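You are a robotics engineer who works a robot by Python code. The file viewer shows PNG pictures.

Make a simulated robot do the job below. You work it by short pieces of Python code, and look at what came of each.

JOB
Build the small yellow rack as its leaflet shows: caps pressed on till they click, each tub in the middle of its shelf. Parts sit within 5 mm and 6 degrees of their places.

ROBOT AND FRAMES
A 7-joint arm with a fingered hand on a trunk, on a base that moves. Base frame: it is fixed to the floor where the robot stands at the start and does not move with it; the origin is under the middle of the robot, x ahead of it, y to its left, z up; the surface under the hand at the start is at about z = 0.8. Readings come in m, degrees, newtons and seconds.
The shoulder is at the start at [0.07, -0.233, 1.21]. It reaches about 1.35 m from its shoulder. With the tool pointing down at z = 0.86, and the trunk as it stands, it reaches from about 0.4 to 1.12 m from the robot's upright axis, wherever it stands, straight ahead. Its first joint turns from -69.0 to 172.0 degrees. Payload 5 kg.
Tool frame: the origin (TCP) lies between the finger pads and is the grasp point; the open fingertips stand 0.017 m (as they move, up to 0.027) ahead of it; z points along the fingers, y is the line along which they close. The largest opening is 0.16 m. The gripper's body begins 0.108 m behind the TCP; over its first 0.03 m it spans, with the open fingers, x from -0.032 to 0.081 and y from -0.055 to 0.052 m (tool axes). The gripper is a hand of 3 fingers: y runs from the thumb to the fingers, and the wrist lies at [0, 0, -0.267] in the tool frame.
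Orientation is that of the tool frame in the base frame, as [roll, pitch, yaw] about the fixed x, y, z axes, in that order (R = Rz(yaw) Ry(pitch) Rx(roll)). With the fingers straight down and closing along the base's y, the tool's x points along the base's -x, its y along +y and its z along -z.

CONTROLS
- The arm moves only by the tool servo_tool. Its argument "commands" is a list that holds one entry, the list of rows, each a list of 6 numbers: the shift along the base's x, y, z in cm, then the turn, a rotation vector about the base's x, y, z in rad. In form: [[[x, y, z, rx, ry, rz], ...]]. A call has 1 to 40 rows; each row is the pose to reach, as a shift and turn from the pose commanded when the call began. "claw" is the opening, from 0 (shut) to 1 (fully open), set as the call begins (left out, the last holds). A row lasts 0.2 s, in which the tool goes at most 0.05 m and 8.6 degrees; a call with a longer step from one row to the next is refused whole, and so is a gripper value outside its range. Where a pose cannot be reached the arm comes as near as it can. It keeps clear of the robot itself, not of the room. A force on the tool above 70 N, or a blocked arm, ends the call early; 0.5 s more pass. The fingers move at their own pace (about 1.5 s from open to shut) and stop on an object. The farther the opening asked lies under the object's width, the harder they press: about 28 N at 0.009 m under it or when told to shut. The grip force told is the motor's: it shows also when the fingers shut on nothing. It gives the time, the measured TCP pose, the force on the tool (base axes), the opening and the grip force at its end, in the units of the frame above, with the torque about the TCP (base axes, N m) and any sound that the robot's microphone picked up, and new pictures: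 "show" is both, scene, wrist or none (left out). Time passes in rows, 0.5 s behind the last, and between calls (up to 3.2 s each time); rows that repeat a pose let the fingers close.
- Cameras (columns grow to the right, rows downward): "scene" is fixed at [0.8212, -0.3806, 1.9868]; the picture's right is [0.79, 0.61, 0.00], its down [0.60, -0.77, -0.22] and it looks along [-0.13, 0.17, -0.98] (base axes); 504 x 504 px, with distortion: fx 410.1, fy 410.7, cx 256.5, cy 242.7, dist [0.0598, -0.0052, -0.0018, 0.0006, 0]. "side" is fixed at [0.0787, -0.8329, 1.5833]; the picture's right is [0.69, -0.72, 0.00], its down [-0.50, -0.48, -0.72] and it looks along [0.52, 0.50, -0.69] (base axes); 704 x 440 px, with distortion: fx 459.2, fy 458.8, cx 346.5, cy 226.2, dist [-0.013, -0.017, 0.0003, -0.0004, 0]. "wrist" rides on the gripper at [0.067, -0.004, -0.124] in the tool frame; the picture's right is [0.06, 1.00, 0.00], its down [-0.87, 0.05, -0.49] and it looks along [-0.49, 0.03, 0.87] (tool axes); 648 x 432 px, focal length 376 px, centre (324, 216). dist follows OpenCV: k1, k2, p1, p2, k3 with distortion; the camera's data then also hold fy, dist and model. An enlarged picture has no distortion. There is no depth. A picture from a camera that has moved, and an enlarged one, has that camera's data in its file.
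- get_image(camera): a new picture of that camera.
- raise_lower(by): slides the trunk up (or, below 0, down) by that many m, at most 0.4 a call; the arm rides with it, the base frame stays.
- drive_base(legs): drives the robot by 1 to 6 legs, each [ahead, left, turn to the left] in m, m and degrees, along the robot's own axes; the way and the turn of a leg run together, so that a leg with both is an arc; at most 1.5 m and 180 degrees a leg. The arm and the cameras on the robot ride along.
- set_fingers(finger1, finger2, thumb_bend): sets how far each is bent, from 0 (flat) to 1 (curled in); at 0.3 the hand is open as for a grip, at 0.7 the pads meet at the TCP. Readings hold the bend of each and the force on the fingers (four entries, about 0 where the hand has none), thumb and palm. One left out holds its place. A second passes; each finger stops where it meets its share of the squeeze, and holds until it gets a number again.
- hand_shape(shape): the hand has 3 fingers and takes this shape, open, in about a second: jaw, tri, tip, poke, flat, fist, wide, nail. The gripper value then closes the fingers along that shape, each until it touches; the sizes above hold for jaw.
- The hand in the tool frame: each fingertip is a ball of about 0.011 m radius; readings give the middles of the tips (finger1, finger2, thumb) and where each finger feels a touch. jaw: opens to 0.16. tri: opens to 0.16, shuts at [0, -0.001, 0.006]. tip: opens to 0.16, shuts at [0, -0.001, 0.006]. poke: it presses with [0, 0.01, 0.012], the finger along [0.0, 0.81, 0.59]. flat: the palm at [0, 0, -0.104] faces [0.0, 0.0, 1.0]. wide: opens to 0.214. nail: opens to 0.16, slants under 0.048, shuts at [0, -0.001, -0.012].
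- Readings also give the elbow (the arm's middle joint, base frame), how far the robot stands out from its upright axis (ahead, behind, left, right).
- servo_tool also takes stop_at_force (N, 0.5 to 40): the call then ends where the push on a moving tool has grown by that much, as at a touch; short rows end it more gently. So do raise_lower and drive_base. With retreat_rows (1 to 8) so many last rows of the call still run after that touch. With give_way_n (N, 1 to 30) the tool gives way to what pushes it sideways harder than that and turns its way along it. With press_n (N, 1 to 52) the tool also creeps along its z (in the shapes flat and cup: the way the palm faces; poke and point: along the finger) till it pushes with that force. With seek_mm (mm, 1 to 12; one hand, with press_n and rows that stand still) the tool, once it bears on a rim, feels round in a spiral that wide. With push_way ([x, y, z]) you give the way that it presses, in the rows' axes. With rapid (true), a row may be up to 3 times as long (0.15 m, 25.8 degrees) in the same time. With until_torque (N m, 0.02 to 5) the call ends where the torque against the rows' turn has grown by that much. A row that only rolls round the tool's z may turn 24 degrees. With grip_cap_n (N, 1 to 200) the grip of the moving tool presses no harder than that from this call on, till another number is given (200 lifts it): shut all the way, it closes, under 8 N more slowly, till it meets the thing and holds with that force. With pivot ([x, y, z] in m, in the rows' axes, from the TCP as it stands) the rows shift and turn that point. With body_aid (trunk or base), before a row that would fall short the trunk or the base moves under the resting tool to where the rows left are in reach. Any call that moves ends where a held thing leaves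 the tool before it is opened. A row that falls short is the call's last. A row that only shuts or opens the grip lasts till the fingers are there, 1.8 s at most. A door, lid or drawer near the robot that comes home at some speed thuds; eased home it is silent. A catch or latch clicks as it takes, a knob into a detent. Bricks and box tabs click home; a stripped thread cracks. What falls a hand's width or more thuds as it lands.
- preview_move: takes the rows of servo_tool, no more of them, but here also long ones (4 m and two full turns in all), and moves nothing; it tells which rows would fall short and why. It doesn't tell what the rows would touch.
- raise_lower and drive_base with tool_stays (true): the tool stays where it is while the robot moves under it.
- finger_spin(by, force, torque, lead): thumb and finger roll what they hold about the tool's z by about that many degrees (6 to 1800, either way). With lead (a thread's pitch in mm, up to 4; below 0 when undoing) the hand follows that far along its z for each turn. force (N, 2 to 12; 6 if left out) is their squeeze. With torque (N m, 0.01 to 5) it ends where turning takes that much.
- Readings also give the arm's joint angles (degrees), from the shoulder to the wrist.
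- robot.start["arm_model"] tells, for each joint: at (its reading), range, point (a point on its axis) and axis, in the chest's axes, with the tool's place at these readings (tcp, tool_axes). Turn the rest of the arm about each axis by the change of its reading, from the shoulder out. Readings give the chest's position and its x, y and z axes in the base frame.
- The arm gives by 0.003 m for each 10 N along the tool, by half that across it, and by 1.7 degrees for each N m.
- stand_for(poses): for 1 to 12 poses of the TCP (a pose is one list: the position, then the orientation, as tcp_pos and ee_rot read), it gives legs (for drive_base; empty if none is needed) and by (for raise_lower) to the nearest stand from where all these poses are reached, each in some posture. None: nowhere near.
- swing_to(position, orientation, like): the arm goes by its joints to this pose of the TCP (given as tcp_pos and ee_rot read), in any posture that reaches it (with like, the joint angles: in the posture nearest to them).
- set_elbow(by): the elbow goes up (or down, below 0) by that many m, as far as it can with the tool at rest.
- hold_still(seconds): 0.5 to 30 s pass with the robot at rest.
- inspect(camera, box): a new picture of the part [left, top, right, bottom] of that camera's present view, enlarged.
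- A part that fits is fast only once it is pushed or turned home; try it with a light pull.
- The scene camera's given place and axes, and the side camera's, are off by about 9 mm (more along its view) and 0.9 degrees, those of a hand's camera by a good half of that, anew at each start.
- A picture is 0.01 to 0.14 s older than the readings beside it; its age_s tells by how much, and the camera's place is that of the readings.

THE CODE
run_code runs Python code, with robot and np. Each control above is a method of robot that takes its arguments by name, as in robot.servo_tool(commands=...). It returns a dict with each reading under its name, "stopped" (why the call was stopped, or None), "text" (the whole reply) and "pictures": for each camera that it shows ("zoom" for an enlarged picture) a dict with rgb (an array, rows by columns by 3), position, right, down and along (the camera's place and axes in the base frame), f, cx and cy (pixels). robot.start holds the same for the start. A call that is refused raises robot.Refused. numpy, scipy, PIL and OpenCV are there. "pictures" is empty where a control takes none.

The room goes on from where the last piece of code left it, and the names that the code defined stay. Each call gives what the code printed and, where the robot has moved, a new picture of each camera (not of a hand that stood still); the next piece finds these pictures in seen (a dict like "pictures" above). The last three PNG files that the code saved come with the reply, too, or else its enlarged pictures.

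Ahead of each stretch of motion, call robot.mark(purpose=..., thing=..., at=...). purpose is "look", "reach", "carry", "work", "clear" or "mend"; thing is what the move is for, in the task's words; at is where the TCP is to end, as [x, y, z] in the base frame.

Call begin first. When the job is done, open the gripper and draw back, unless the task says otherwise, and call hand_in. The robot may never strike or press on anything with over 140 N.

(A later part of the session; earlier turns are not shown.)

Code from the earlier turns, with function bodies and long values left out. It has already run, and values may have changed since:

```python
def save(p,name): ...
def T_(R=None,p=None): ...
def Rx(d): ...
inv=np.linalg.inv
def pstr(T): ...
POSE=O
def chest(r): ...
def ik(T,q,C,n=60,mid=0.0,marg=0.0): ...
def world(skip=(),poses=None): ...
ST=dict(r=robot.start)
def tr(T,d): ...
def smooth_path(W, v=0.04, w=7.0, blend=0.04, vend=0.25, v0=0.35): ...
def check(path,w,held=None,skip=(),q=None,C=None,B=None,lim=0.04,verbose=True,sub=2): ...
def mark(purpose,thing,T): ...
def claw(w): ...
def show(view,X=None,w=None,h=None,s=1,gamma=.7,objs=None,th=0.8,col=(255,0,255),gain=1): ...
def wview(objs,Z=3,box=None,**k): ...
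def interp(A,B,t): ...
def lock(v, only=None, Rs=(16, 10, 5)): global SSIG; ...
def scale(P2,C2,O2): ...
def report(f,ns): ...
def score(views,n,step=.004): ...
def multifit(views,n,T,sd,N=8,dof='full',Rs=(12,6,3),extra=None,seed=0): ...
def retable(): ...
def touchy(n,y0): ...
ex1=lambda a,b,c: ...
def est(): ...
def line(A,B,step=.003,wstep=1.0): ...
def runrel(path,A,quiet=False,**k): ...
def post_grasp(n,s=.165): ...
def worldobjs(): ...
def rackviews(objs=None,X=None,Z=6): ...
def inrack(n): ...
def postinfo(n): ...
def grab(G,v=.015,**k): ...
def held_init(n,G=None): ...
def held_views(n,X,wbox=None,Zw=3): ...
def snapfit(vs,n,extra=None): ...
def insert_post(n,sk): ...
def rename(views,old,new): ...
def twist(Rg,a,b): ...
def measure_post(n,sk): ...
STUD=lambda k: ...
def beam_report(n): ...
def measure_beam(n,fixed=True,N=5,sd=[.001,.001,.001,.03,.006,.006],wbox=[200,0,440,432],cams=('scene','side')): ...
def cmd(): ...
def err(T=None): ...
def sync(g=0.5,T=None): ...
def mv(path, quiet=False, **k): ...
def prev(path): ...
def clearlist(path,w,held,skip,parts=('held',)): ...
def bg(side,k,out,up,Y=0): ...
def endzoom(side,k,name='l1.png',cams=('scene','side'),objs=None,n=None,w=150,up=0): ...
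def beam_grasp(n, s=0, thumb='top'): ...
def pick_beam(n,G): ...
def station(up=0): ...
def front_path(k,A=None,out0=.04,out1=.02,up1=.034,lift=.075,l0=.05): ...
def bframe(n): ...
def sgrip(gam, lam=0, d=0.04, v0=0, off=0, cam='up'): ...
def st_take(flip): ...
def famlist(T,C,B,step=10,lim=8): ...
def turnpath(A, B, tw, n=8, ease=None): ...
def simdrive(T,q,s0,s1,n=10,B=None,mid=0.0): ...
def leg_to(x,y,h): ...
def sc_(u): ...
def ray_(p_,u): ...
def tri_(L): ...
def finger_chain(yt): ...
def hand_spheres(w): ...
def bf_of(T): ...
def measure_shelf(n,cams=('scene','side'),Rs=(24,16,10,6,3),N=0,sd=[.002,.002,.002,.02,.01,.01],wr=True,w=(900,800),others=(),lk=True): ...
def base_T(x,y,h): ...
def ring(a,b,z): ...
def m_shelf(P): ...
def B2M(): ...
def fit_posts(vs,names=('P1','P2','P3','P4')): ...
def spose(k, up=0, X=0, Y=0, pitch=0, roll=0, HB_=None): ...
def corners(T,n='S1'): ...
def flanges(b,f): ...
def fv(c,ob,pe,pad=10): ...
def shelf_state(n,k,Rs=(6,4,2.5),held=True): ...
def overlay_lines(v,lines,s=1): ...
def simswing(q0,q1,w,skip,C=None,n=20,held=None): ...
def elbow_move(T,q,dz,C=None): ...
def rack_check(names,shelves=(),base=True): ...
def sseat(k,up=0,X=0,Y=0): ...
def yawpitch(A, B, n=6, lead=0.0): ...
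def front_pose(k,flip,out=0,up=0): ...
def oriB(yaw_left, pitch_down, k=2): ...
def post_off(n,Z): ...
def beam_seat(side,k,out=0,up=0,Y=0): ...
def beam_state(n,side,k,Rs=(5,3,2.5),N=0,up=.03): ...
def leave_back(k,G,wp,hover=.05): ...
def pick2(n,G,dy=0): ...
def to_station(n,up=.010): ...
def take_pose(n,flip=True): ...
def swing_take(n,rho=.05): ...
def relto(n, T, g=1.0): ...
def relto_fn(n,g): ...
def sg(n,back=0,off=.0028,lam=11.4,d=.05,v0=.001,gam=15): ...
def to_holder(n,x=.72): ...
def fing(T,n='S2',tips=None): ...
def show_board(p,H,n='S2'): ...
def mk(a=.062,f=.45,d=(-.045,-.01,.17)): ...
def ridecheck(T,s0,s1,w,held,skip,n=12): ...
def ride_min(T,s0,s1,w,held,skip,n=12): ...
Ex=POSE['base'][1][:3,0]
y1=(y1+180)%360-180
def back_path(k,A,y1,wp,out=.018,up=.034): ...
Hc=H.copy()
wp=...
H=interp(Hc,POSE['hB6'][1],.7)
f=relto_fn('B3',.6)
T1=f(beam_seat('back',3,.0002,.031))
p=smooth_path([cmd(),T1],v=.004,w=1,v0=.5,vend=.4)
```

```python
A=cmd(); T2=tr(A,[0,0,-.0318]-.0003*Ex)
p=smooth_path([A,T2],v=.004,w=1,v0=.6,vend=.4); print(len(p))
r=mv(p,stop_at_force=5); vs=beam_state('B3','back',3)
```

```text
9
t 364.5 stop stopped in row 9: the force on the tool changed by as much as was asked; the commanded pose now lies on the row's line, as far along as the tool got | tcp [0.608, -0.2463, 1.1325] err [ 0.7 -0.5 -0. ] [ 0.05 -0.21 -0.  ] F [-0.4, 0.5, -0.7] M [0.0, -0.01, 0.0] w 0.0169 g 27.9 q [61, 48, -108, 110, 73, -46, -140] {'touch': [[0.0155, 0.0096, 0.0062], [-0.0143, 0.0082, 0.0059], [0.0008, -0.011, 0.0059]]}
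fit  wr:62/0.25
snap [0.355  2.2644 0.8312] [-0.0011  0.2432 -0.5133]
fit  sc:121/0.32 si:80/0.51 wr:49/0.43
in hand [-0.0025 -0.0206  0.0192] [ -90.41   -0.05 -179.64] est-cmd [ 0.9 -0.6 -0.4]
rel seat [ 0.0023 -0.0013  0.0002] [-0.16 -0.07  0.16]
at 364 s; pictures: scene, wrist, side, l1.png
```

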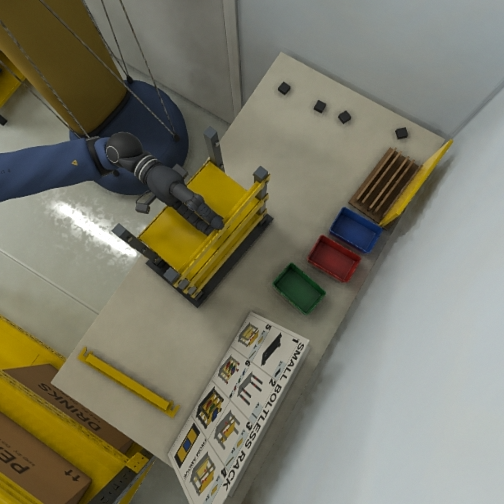

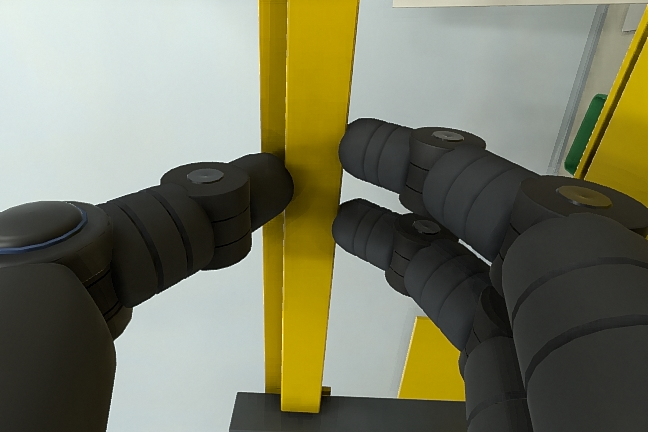

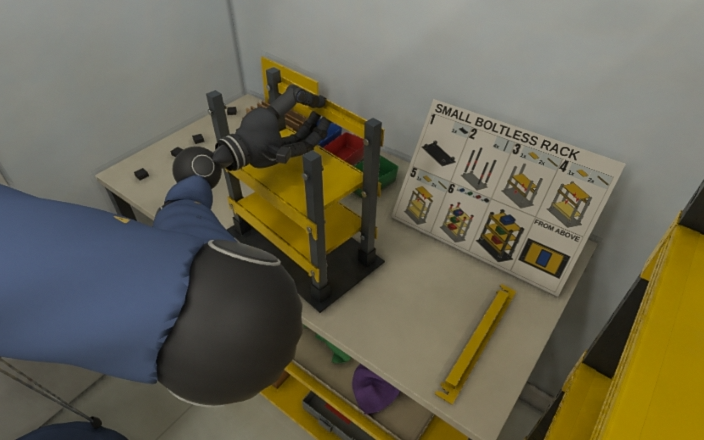

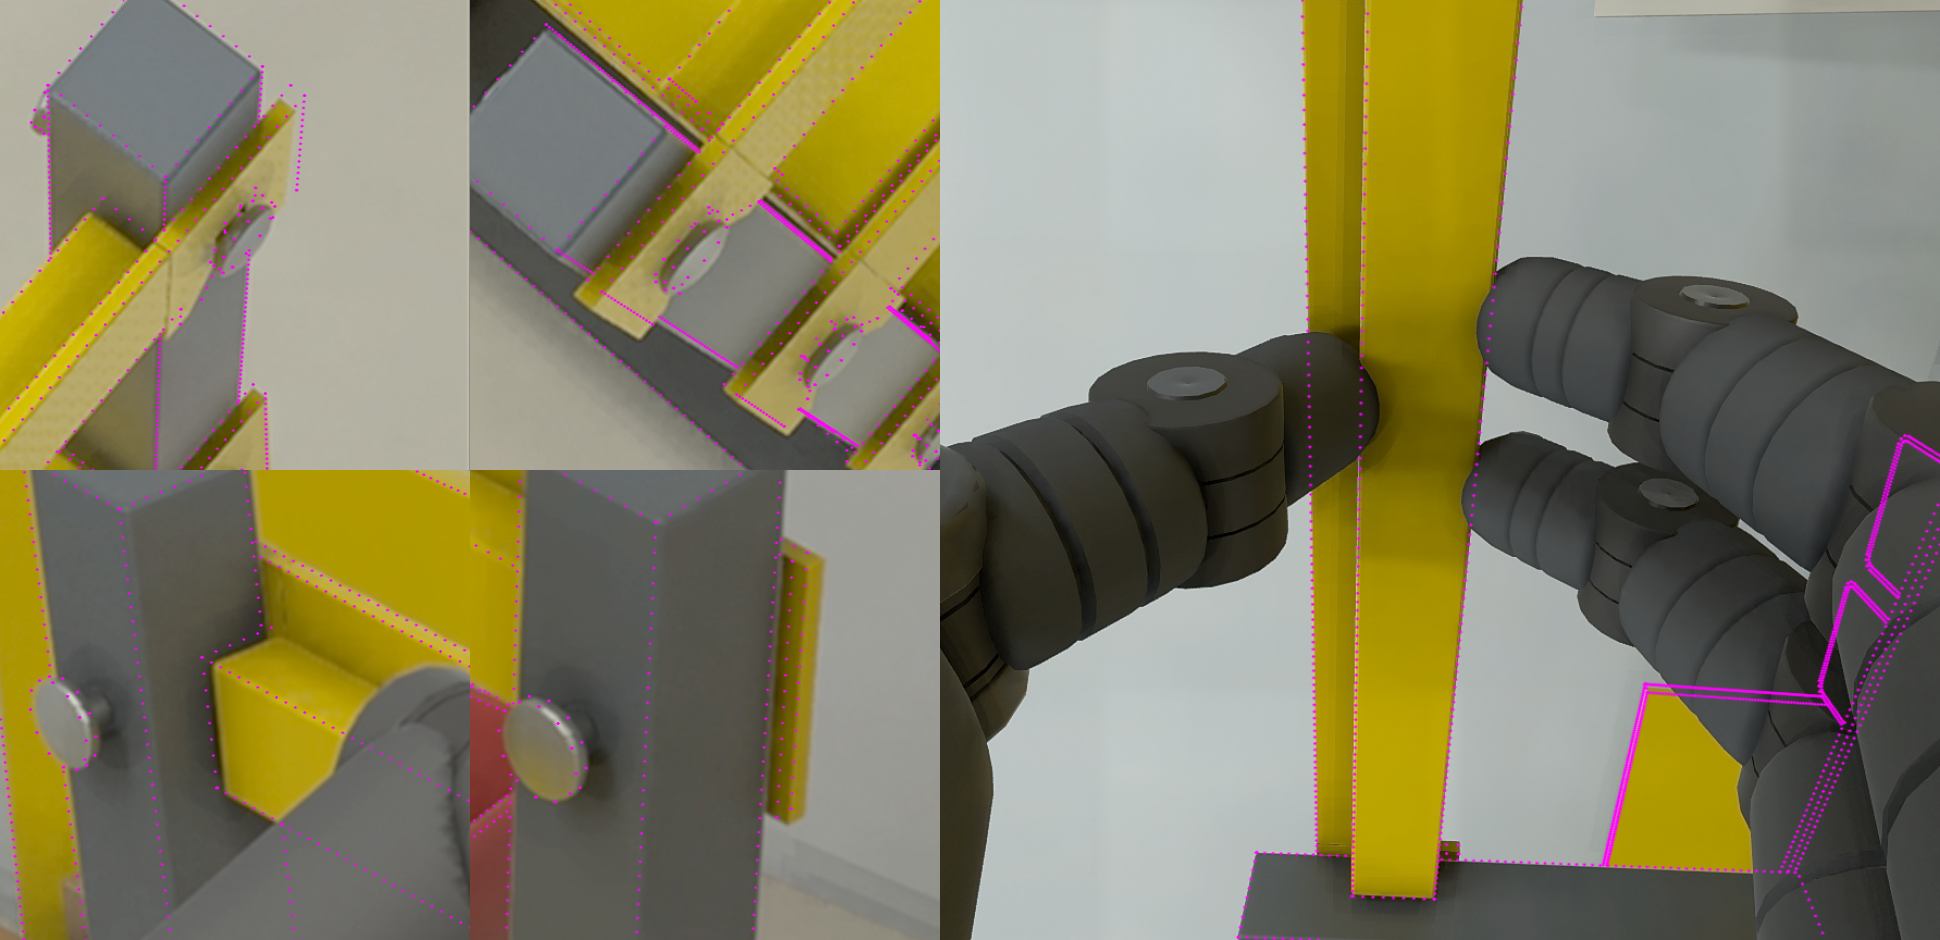

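```python
POSE['B3'][1]=beam_seat('back',3)@T_(Rx(-2.8))
G4=beam_grasp('B4',0); print(pstr(G4))
for wp in ([([.59,-.24,1.22],0,0),([.67,-.29,1.26],0,6),([.71,-.45,1.25],0,22),([.68,-.57,1.14],.28,55),([.62,-.63,1.02],.72,84)],
           [([.59,-.24,1.215],0,2),([.66,-.30,1.245],0,18),([.69,-.44,1.23],.05,38),([.67,-.57,1.12],.35,65),([.62,-.63,1.01],.75,85)]):
    pa,pb=leave_back(3,G4,wp); qs=check(pa+pb,.031,lim=.06); print(qs[::3].round().astype(int).tolist())
    clearlist(pa+pb[:8],.031,None,(),('tip','finger','cam','palm'))
# the rest of the front beam's chain
q=qs[-1]; Cc=chest(ST['r']); q,e=ik(G4,q,Cc,n=20,mid=.03); print(q.round(),e)
```

```text
[ 0.6152 -0.6772  0.8184] [ 179.8     0.   -171.78]
rows 31 ikbad [] margin 2 q7 -147.0 -17.0 qend [ 70.  42. -87.  33. -72.   0. -17.] {'finger': '27mm B3l@0', 'tip': '1mm B3@0', 'palm': '42mm B1@0', 'cam': '31mm P1@0', 'flange': '65mm B1@0'}
[[59, 48, -106, 110, 71, -46, -139], [53, 49, -100, 114, 73, -44, -145], [59, 53, -93, 118, 59, -52, -139], [67, 63, -84, 113, 9, -51, -100], [71, 67, -78, 105, -25, -41, -77], [73, 63, -75, 97, -53, -39, -56], [75, 58, -75, 84, -71, -32, -42], [76, 54, -78, 73, -78, -22, -29], [77, 50, -82, 57, -81, -11, -22], [74, 45, -85, 36, -77, -2, -18], [70, 42, -87, 33, -72, 0, -17]]
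0:tip/B3 1  1:tip/B3l 5  2:tip/B3l 9  3:tip/B3l 20  4:tip/B3l 12  5:tip/B3 28  6:finger/B3 34  7:finger/B3 41  8:finger/B3 48  9:finger/P3 35  10:finger/P3 37  11:finger/P3 45
rows 28 ikbad [] margin 2 q7 -146.0 -17.0 qend [ 70.  42. -86.  33. -72.  -0. -17.] {'finger': '27mm B3l@0', 'tip': '1mm B3@0', 'palm': '42mm B1@0', 'cam': '31mm P1@0', 'flange': '65mm B1@0'}
[[59, 48, -106, 110, 71, -46, -139], [53, 49, -100, 114, 73, -44, -145], [62, 56, -92, 120, 43, -58, -126], [68, 62, -72, 111, -35, -50, -70], [72, 60, -70, 99, -61, -38, -54], [75, 56, -73, 84, -75, -31, -43], [77, 53, -77, 71, -80, -22, -31], [76, 50, -81, 58, -82, -11, -22], [74, 45, -84, 36, -78, -2, -18], [70, 42, -86, 33, -72, 0, -17]]
0:tip/B3 1  1:tip/B3l 5  2:tip/B3l 9  3:tip/B3l 20  4:tip/B3l 12  5:tip/B3 28  6:tip/B3 32  7:finger/B3 38  8:finger/P3 41  9:finger/P3 30  10:finger/P3 33  11:finger/P3 38
[ 68.  37. -88.  25. -69.   3. -20.] 1.2858529580377872e-05
at 364 s; pictures: none, as the robot has not moved
```

```python
wp=[([.574,-.24,1.215],0,2),([.655,-.30,1.255],0,14),([.69,-.44,1.24],.03,32),([.665,-.56,1.13],.35,62),([.615,-.62,1.02],.75,84)]
pa,pb=leave_back(3,G4,wp); qs=check(pa+pb,.031,lim=.06); clearlist(pa+pb[:10],.031,None,(),('tip','finger','cam','palm'))
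prev(pa+pb+[tr(G4,[0,0,.02]),tr(G4,[0,0,-.003])])
famlist(G4,Cc,world(('B4',)))
```

```text
rows 29 ikbad [] margin 2 q7 -148.0 -16.0 qend [ 70.  42. -88.  34. -72.   1. -16.] {'finger': '27mm B3l@0', 'tip': '1mm B3@0', 'palm': '42mm B1@0', 'cam': '31mm P1@0', 'flange': '65mm B1@0'}
0:tip/B3 1  1:tip/B3l 5  2:tip/B3l 9  3:tip/B3l 20  4:tip/B3l 18  5:tip/B3l 37  6:tip/B3 40  7:finger/B3 44  8:finger/P3 50  9:finger/P3 36  10:finger/P3 38  11:finger/P3 42  12:finger/P3 43  13:finger/P3 50
preview: every row is in reach
   [  78   38 -129   38  -51   27    5] elb [ 0.25 -0.56  1.39] m 18 None 
   [  74   39 -115   34  -59   21   -4] elb [ 0.24 -0.56  1.37] m 25 wrist (145, 'unit')
   [  71   38 -102   29  -65   13  -13] elb [ 0.24 -0.55  1.35] m 19 wrist (139, 'unit')
   [ 68  37 -88  25 -69   3 -20] elb [ 0.24 -0.55  1.33] m 14 wrist (131, 'unit')
   [ 65  37 -73  21 -72  -8 -27] elb [ 0.24 -0.54  1.32] m 12 wrist (117, 'unit')
   [ 62  36 -59  19 -73 -20 -34] elb [ 0.23 -0.54  1.31] m 11 wrist (101, 'unit')
   [ 60  36 -44  19 -73 -32 -39] elb [ 0.23 -0.54  1.29] m 11 wrist (89, 'unit')
   [ 56  35 -30  21 -72 -44 -44] elb [ 0.21 -0.54  1.27] m 11 wrist (80, 'unit')
   [ 53  34 -15  23 -70 -55 -50] elb [ 0.2  -0.54  1.25] m 13 wrist (77, 'unit')
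   [ 49  32  -2  27 -67 -66 -57] elb [ 0.19 -0.53  1.22] m 16 wrist (79, 'unit')
   [ 46  29  10  32 -61 -76 -66] elb [ 0.18 -0.51  1.19] m 22 wrist (88, 'unit')
   [ 43  26  18  37 -52 -83 -77] elb [ 0.17 -0.49  1.16] m 31 wrist (105, 'unit')
   [ 40  23  23  42 -39 -88 -90] elb [ 0.16 -0.47  1.14] m 27 wrist (126, 'unit')
   [  39   21   24   46  -26  -90 -104] elb [ 0.16 -0.45  1.13] m 25 wrist (138, 'unit')
   --
   [ 51  16  28  32  62 -76 172] elb [ 0.24 -0.4   1.2 ] m 22 fore (42, 'P1')
   [ 56  15  38  26  68 -65 163] elb [ 0.26 -0.4   1.23] m 16 fore (38, 'P1')
   [ 60  15  50  23  71 -52 155] elb [ 0.28 -0.41  1.26] m 13 fore (50, 'P1')
   [ 63  16  63  20  72 -39 149] elb [ 0.29 -0.42  1.28] m 11 fore (69, 'P1')
   [ 66  17  76  19  73 -26 143] elb [ 0.29 -0.43  1.3 ] m 11 fore (88, 'P1')
   [ 68  17  90  20  72 -13 137] elb [ 0.29 -0.44  1.31] m 11 fore (103, 'P1')
   [ 71  17 103  23  70  -1 130] elb [ 0.3  -0.44  1.32] m 13 fore (112, 'P1')
   [ 73  17 116  28  66  10 121] elb [ 0.3  -0.43  1.34] m 17 wrist (119, 'unit')
   [ 77  18 128  33  60  20 112] elb [ 0.31 -0.43  1.36] m 19 wrist (116, 'unit')
   [ 80  19 139  38  51  27 102] elb [ 0.32 -0.44  1.39] m 8 wrist (118, 'unit')
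   --
at 364 s; pictures: scene, wrist, side
```

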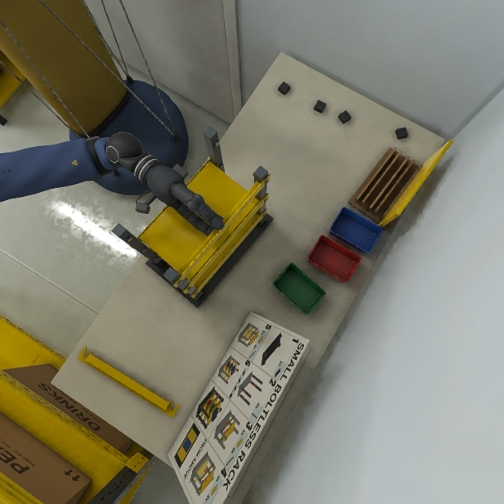

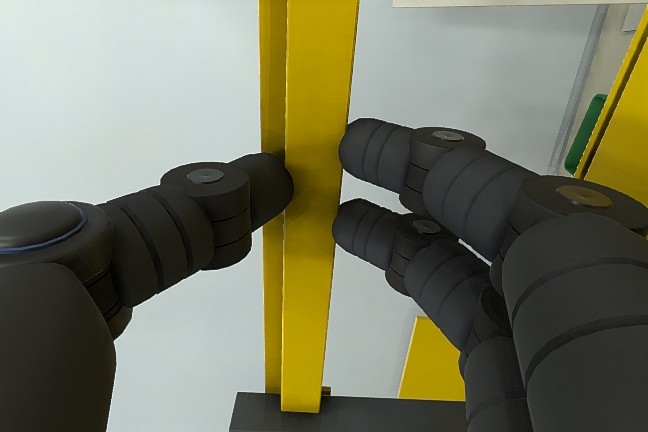

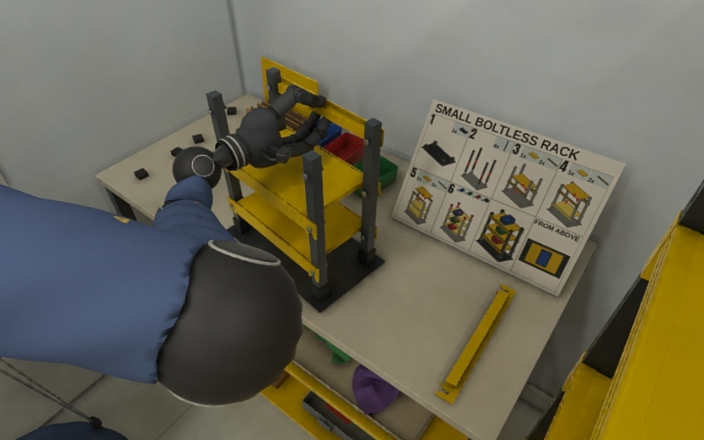

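```python
mark('clear','back beam for level 3',pa[-1])
r=mv(pa,claw=claw(.031)); print(r['finger forces'])
if not r['stopped'] and max(r['finger forces'])<.6:
    mark('reach','front beam for level 3',G4)
    r=mv(pb,claw=claw(.027)); print(r['elbow'])
    ob=worldobjs(); vw=wview(ob,Z=3); lock(vw,['B4']); print('est-cmd',((est()[:3,3]-cmd()[:3,3])*1000).round(1)); 
    vs=rack_check(['B3'],[],base=False); save(show(vw,w=1000),'l2.png')
```

```text
t 366.6 stop None | tcp [0.5797, -0.2424, 1.1342] err [ 0.3 -0.4 -0.3] [-0.05 -0.01 -0.1 ] F [0.4, -0.1, -0.4] M [0.02, -0.02, 0.0] w 0.0325 g 0.1 q [54, 49, -101, 114, 73, -44, -146] {}
[0.0, 0.0, 0.0, 0.1, 0.0, 0.0]
t 372.4 stop None | tcp [0.6153, -0.6824, 0.8681] err [ 0.1 -1.2 -0.3] [-0.23  0.17  0.08] F [0.2, 1.0, 0.2] M [-0.01, 0.01, -0.02] w 0.027 g 0.1 q [74, 44, -99, 39, -68, 8, -10] {}
[0.2182, -0.5918, 1.3869]
fit  wr:69/0.19
snap [ 2.4957  1.5854 -2.5024] [-1.0104 -0.2391  0.0299]
est-cmd [ 3.2 -0.8 -2.5]
fit  sc:417/0.53 si:164/0.65
P1 offset at Z= {110: [-0.3, 0.0], 230: [-0.6, 0.1], 367: [-1.1, 0.2]}
P2 offset at Z= {110: [-0.2, 0.2], 230: [-0.5, 0.1], 367: [-0.9, 0.0]}
P3 offset at Z= {110: [-0.0, -0.1], 230: [-0.1, -0.3], 367: [-0.1, -0.4]}
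P4 offset at Z= {110: [0.0, 0.3], 230: [0.0, 0.2], 367: [0.1, 0.1]}
fit  sc:142/0.27 si:83/0.56
B3 [0.0838 0.0003 0.3524] [-4.47 -0.02 90.05]
at 372 s; pictures: scene, wrist, side, l1.png, l2.png
```

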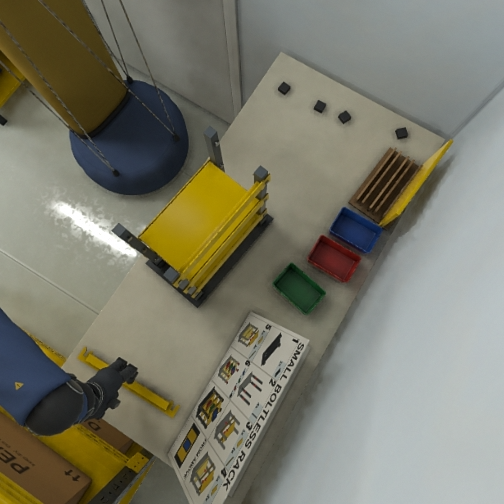

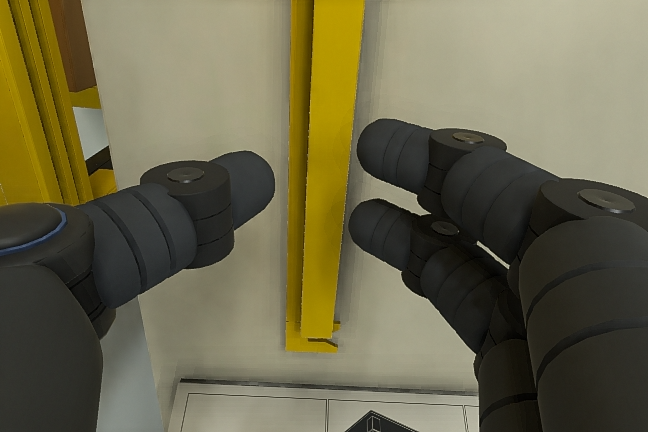

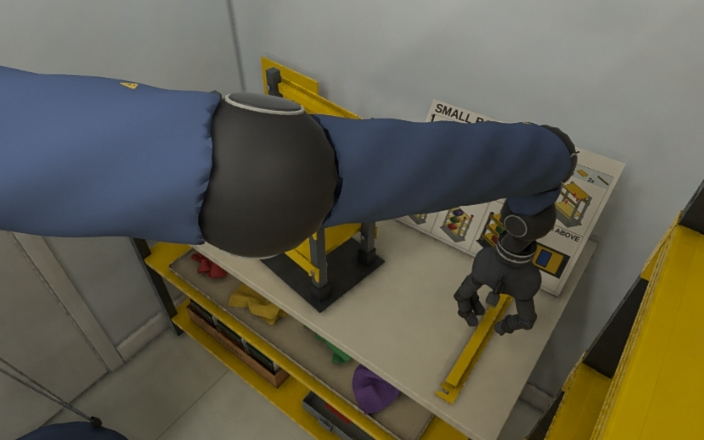

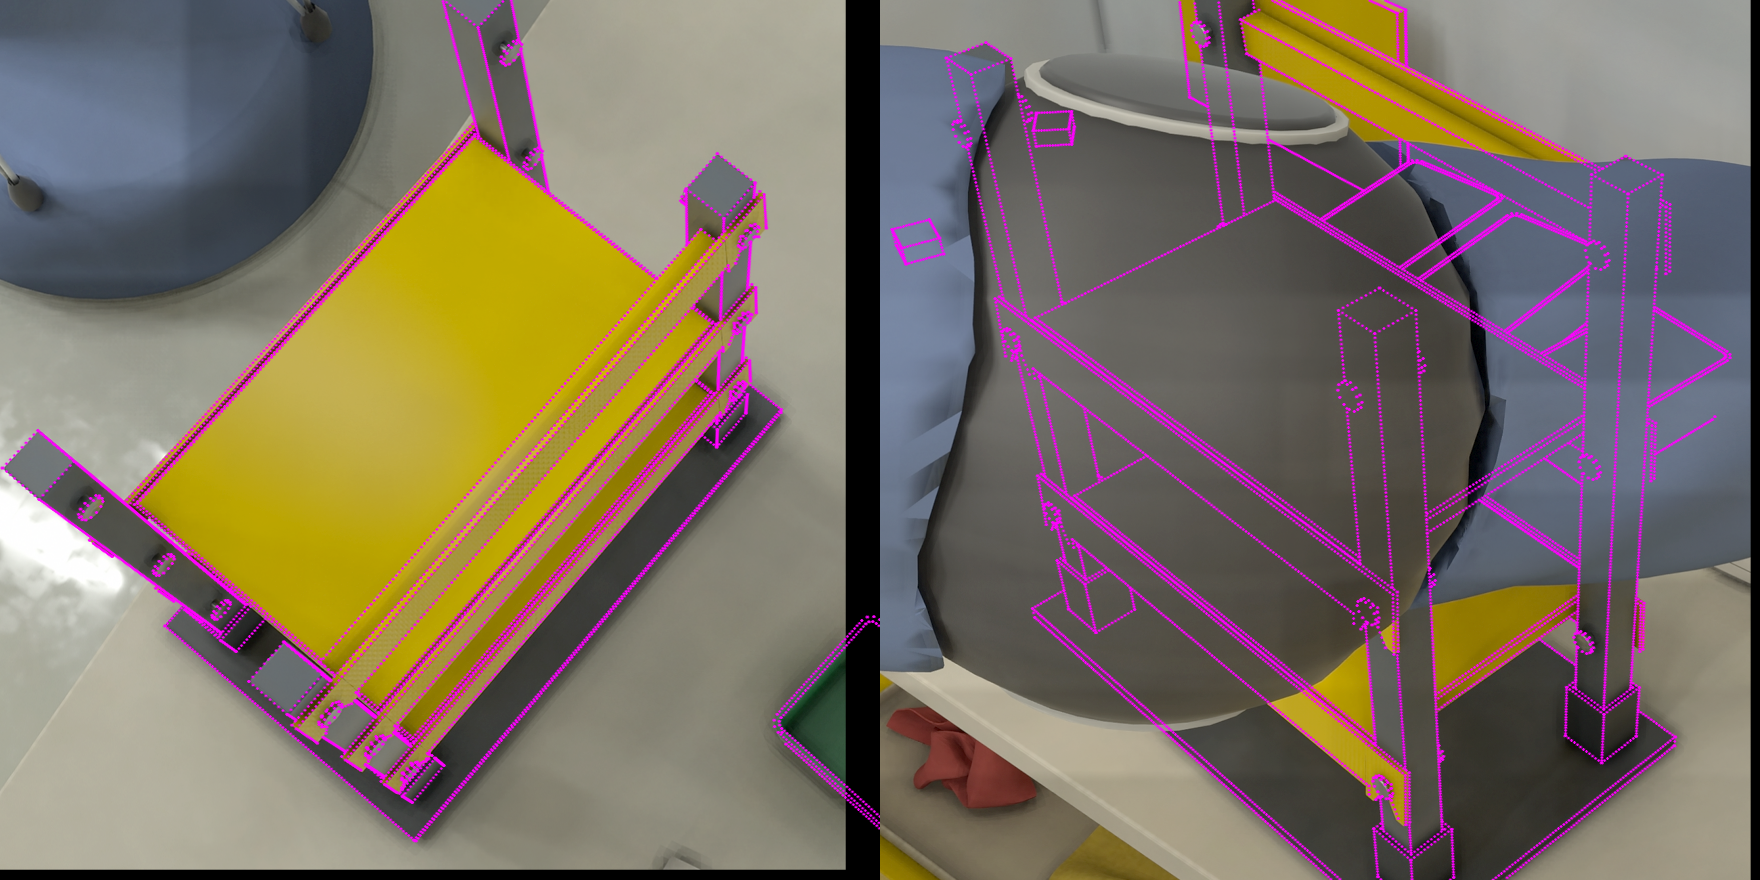

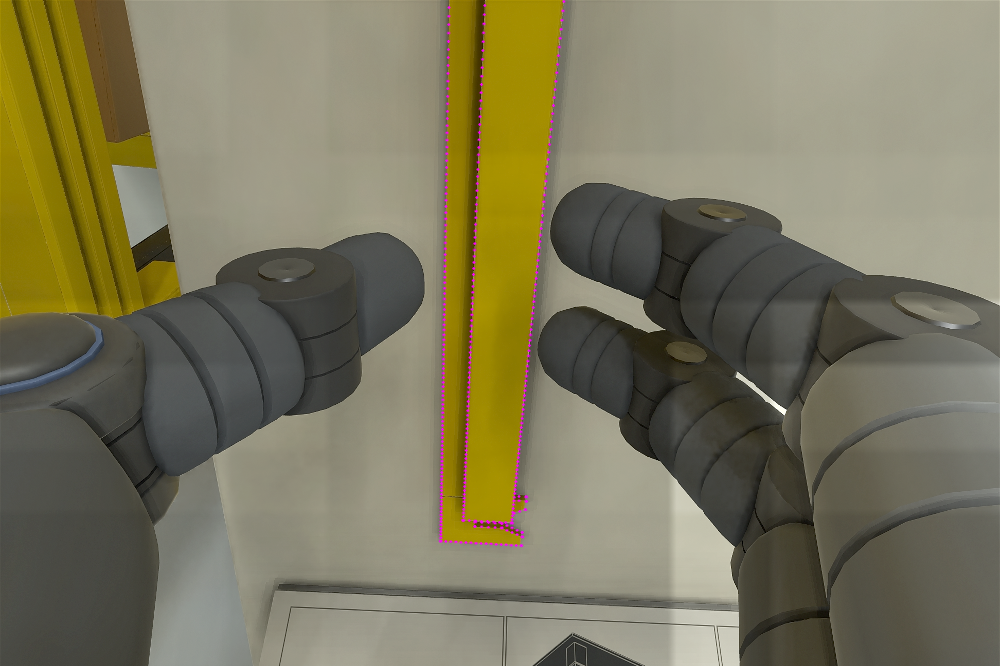

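```python
ok=pick2('B4',G4); print(ok)
if ok:
    held_init('B4'); vs=measure_beam('B4'); H=POSE['hB4'][1].copy(); print(pstr(H))
    p=to_station('B4'); qs=check(p,.017,held=('beam',H),skip=('B4',),lim=.06); clearlist(p,.017,('beam',H),('B4',))
```

```text
t 375.0 stop None | tcp [0.6161, -0.6778, 0.8192] err [ 0.9 -0.6  3.4] [-0.11  0.08  0.08] F [-1.0, 0.0, 4.8] M [0.08, 0.01, 0.03] w 0.0275 g 0.0 q [71, 40, -99, 32, -66, 10, -13] {'touch': [[0.014, 0.0216, 0.0189], [-0.0157, 0.022, 0.0196], [-0.0005, -0.0286, 0.0193]]}
[-0.0008 -0.0007 -0.0008] [ 0.1   0.1  -0.08] [1.3, 2.0, 0.0, 0.1, 1.6, 0.1] [[0.014, 0.0216, 0.0189], [-0.0157, 0.022, 0.0196], [-0.0005, -0.0286, 0.0193]]
t 376.2 stop None | tcp [0.6166, -0.6777, 0.819] err [ 1.4 -0.5  3.2] [-0.41  0.04  0.08] F [-0.4, 0.5, 4.0] M [-0.11, -0.03, 0.01] w 0.0167 g 27.9 q [71, 40, -99, 32, -65, 9, -12] {'mean force': [-0.62, -0.28, 5.67], 'touch': [[0.015, 0.0102, 0.0057], [-0.0151, 0.0102, 0.0065], [0.0005, -0.0124, 0.0074]]}
[12.6, 12.7, 0.0, 0.1, 30.8, 0.0]
True
fit  wr:62/1.55 sc:71/0.29 si:71/0.16
hB4 scores [110, 102, 102, 101, 74] [ 0.0021 -0.0191  0.0184] [ -89.62    0.29 -179.9 ] [0.23 0.07 0.32 0.52 0.09 0.05]
fit  wr:64/0.48 sc:77/0.29 si:71/0.17
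ledge face centre in tool [2.4 0.  3.1] axes [[-1.0, -0.001, -0.004], [0.004, -0.007, -1.0], [0.001, -1.0, 0.007]]
true-tcp [ 1.   0.4 -0.3]
[ 0.0023 -0.0198  0.0179] [ -89.62    0.23 -179.94]
rows 18 ikbad [] margin 0 q7 -13.0 47.0 qend [ 110.   47. -116.   93.  -78.   13.   47.] {'finger': '35mm table@0', 'tip': '13mm table@0', 'held': '10mm P1@17'}
0:held/table 10  1:held/table 38  2:held/table 74  3:held/leaf 101  4:held/leaf 128  10:held/B3h2 138  11:held/B3h2 110  12:held/P3 86  13:held/P3 67  14:held/P3 43  15:held/P1 32  16:held/P1 22  17:held/P1 10
at 376 s; pictures: scene, wrist, side, l1.png
```

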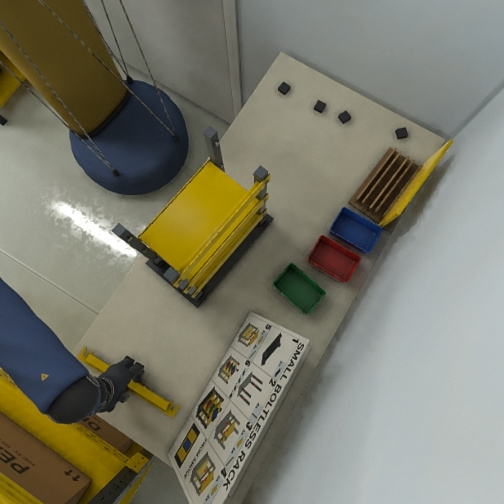

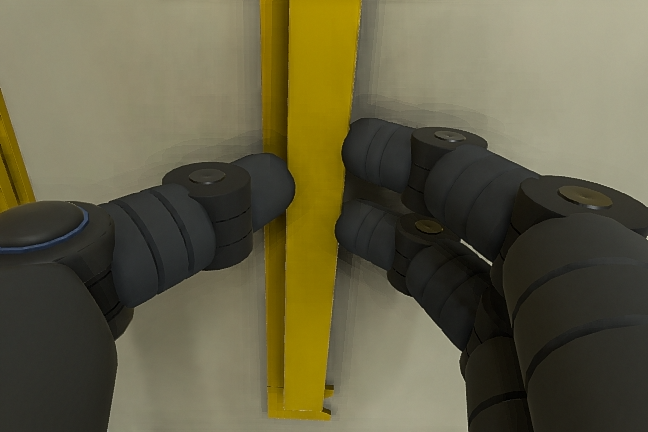

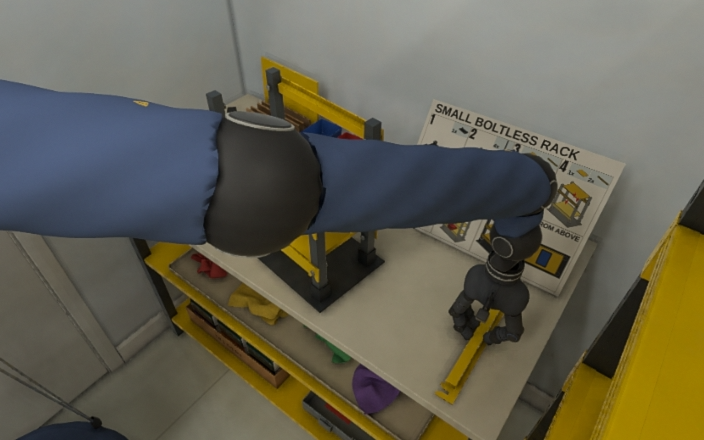

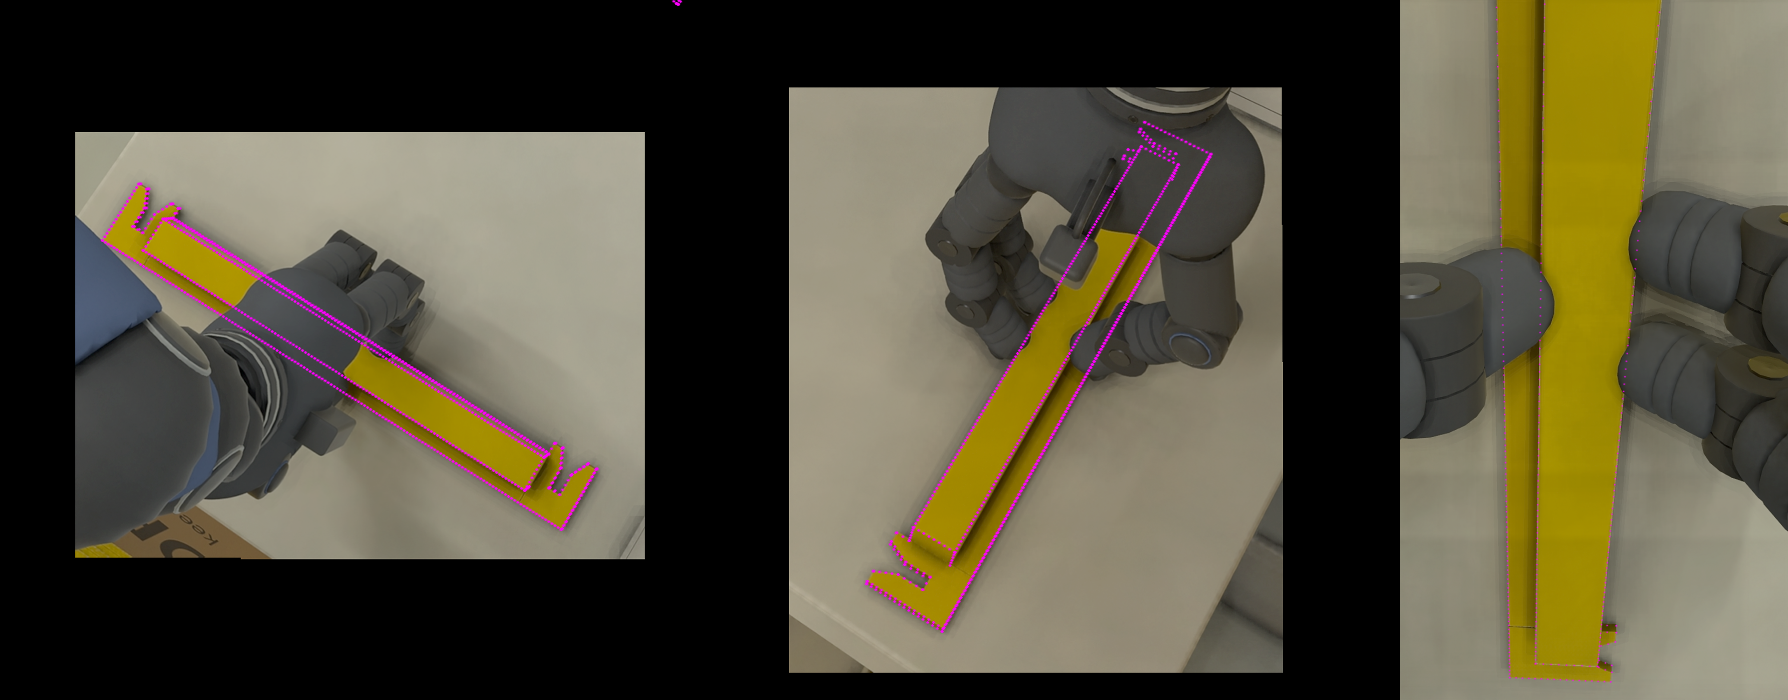

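```python
mark('carry','front beam for level 3',station(0)@inv(H))
if prev(p):
    r=mv(p); print(r['elbow'])
    if not r['stopped']:
        vs=measure_beam('B4',N=3,wbox=[150,0,490,432]); H=POSE['hB4'][1].copy(); print('rel station',pstr(inv(station(0))@est()@H))
```

```text
preview: every row is in reach
t 380.3 stop None | tcp [0.5408, -0.3833, 1.1962] err [-0.4 -0.4  0.4] [-0.02  0.07  0.12] F [0.6, 0.7, -1.5] M [-0.02, 0.0, 0.02] w 0.0163 g 27.2 q [115, 45, -124, 95, -74, 15, 48] {'touch': [[0.0148, 0.0096, 0.0058], [-0.0146, 0.0093, 0.0058], [-0.0006, -0.0112, 0.0053]]}
[0.1917, -0.6088, 1.6673]
fit  wr:55/0.32 sc:58/0.39 si:135/0.39
hB4 scores [147, 147, 139] [ 0.0018 -0.0198  0.0192] [ -88.29   -0.   -179.91] [0.13 0.08 0.11 0.36 0.05 0.05]
fit  wr:64/0.31 sc:65/0.25 si:135/0.42
ledge face centre in tool [ 1.5 -0.2  3. ] axes [[-1.0, -0.001, -0.0], [0.0, -0.03, -1.0], [0.001, -1.0, 0.03]]
true-tcp [ 0.8  0.2 -1.2]
rel station [0.0012 0.0088 0.0001] [ 1.31  0.14 -0.34]
at 380 s; pictures: scene, wrist, side, l1.png
```

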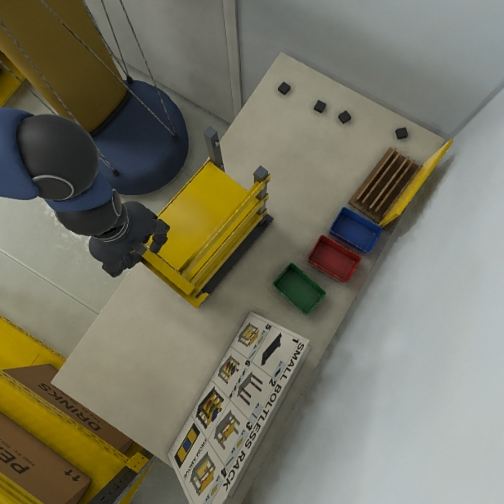

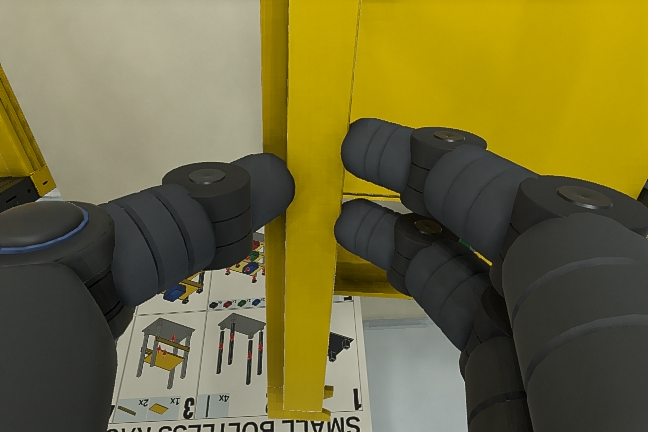

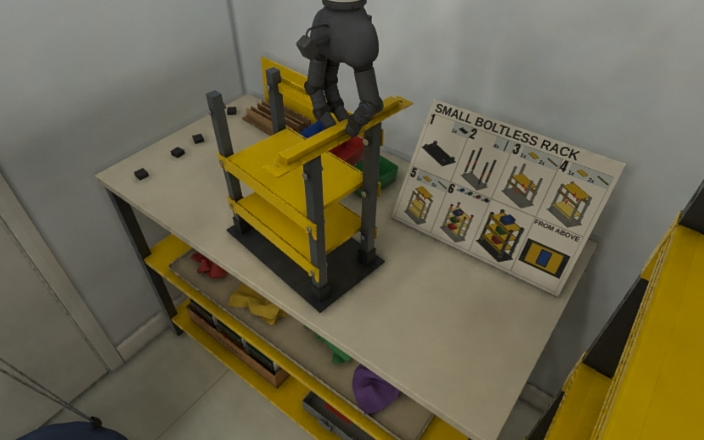

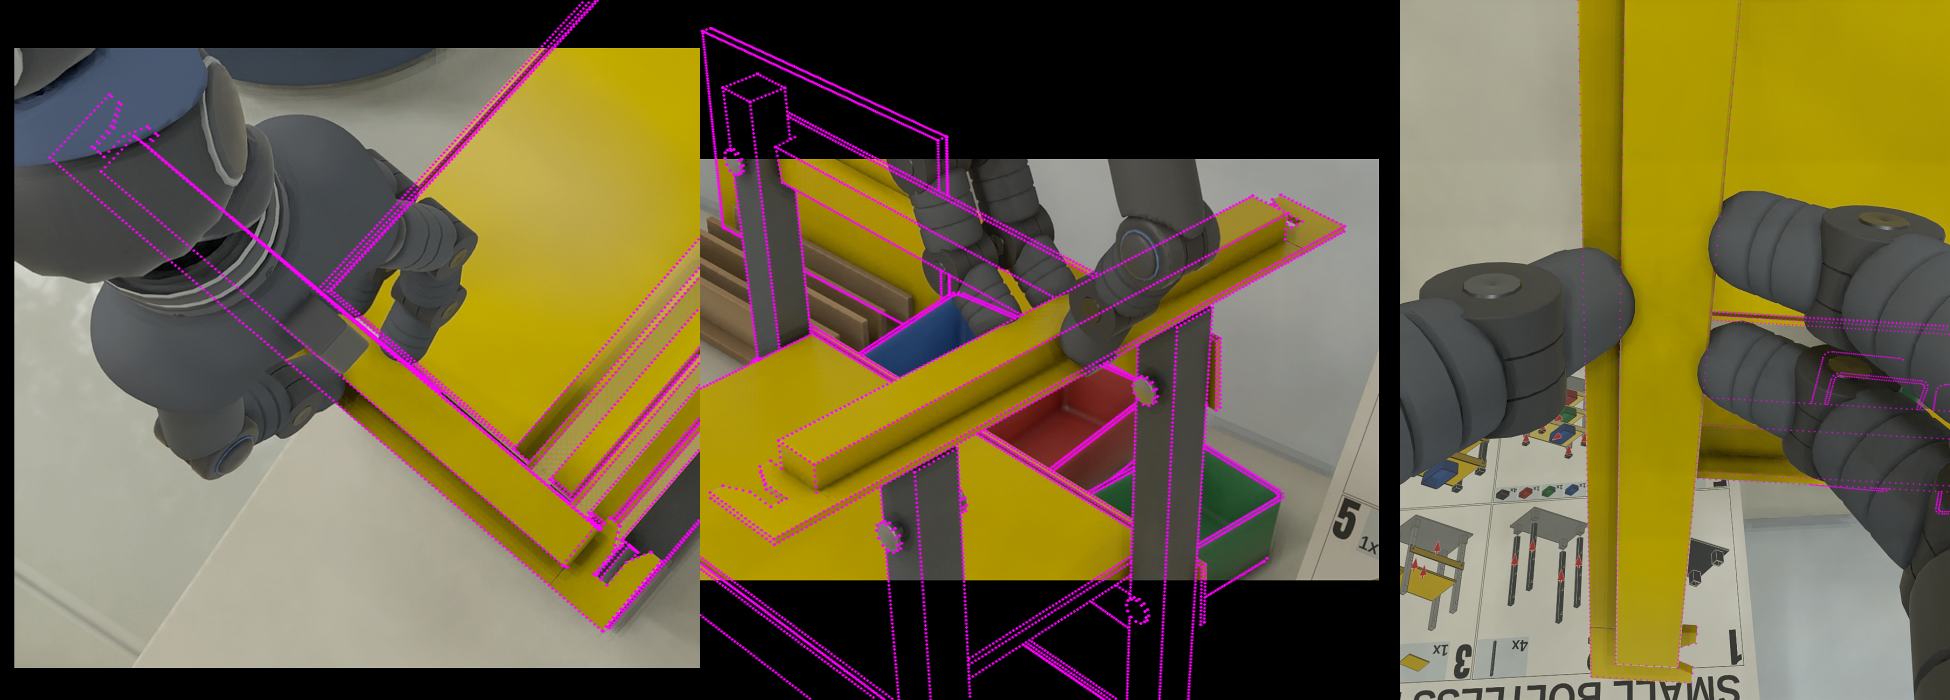

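```python
f=relto_fn('B4',.6); T1=f(station(-.0025)); T1=interp(tr(cmd(),T1[:3,3]-cmd()[:3,3]),T1,.6)
p=smooth_path([cmd(),T1],v=.0022,w=1,v0=.8,vend=.6); print(len(p))
r=mv(p,stop_at_force=3)
vs=measure_beam('B4',N=2,wbox=[150,0,490,432]); H=POSE['hB4'][1].copy(); print('rel station',pstr(inv(station(0))@est()@H))
POSE['B4'][1]=est()@H
ps,Gt=swing_take('B4'); qs=check(ps,.034,lim=.04); clearlist(ps,.034,None,(),('tip','finger','cam','palm'))
```

```text
6
t 382.1 stop stopped in row 6: the force on the tool changed by as much as was asked; the commanded pose now lies on the row's line, as far along as the tool got | tcp [0.5395, -0.3838, 1.1871] err [-0.9 -1.3  0. ] [-0.34  0.1   0.35] F [-0.3, -0.2, 0.2] M [0.07, 0.0, 0.01] w 0.0163 g 28.2 q [114, 45, -124, 95, -74, 14, 49] {'touch': [[0.0149, 0.0102, 0.0058], [-0.0158, 0.0101, 0.0059], [-0.0006, -0.0102, 0.0051]]}
fit  wr:64/0.72 sc:58/0.41 si:135/0.50
hB4 scores [142, 142] [ 0.0015 -0.0195  0.0179] [ -88.58    0.15 -179.98] [0.14 0.08 0.11 0.39 0.04 0.05]
fit  wr:64/0.57 sc:64/0.33 si:137/0.47
ledge face centre in tool [ 1.5 -0.1  3.1] axes [[-1.0, -0.001, -0.003], [0.004, -0.022, -1.0], [0.001, -1.0, 0.022]]
true-tcp [ 1.5  0.6 -0.9]
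rel station [0.0008 0.0004 0.0005] [-0.01  0.28  0.04]
rows 17 ikbad [] margin 8 q7 32.0 49.0 qend [ 62.  63. -79.  69. -32.  81.  40.] {'finger': '28mm B4l@0', 'tip': '2mm B4@0', 'fore': '41mm sidecam@9', 'elbow': '25mm sidecam@9'}
0:tip/B4 2  1:tip/B4l 7  2:tip/B4l 19  3:tip/B4l 24  4:tip/B4l 30  5:tip/B4l 32  6:tip/B4 33  7:tip/B4 31  8:tip/B4 30  9:tip/B4 28  10:tip/B4 27  11:tip/B4 26  12:tip/B4 26  13:tip/B4 24  14:tip/B4 21  15:tip/B4 19  16:tip/B4 19
at 382 s; pictures: scene, wrist, side, l1.png
```

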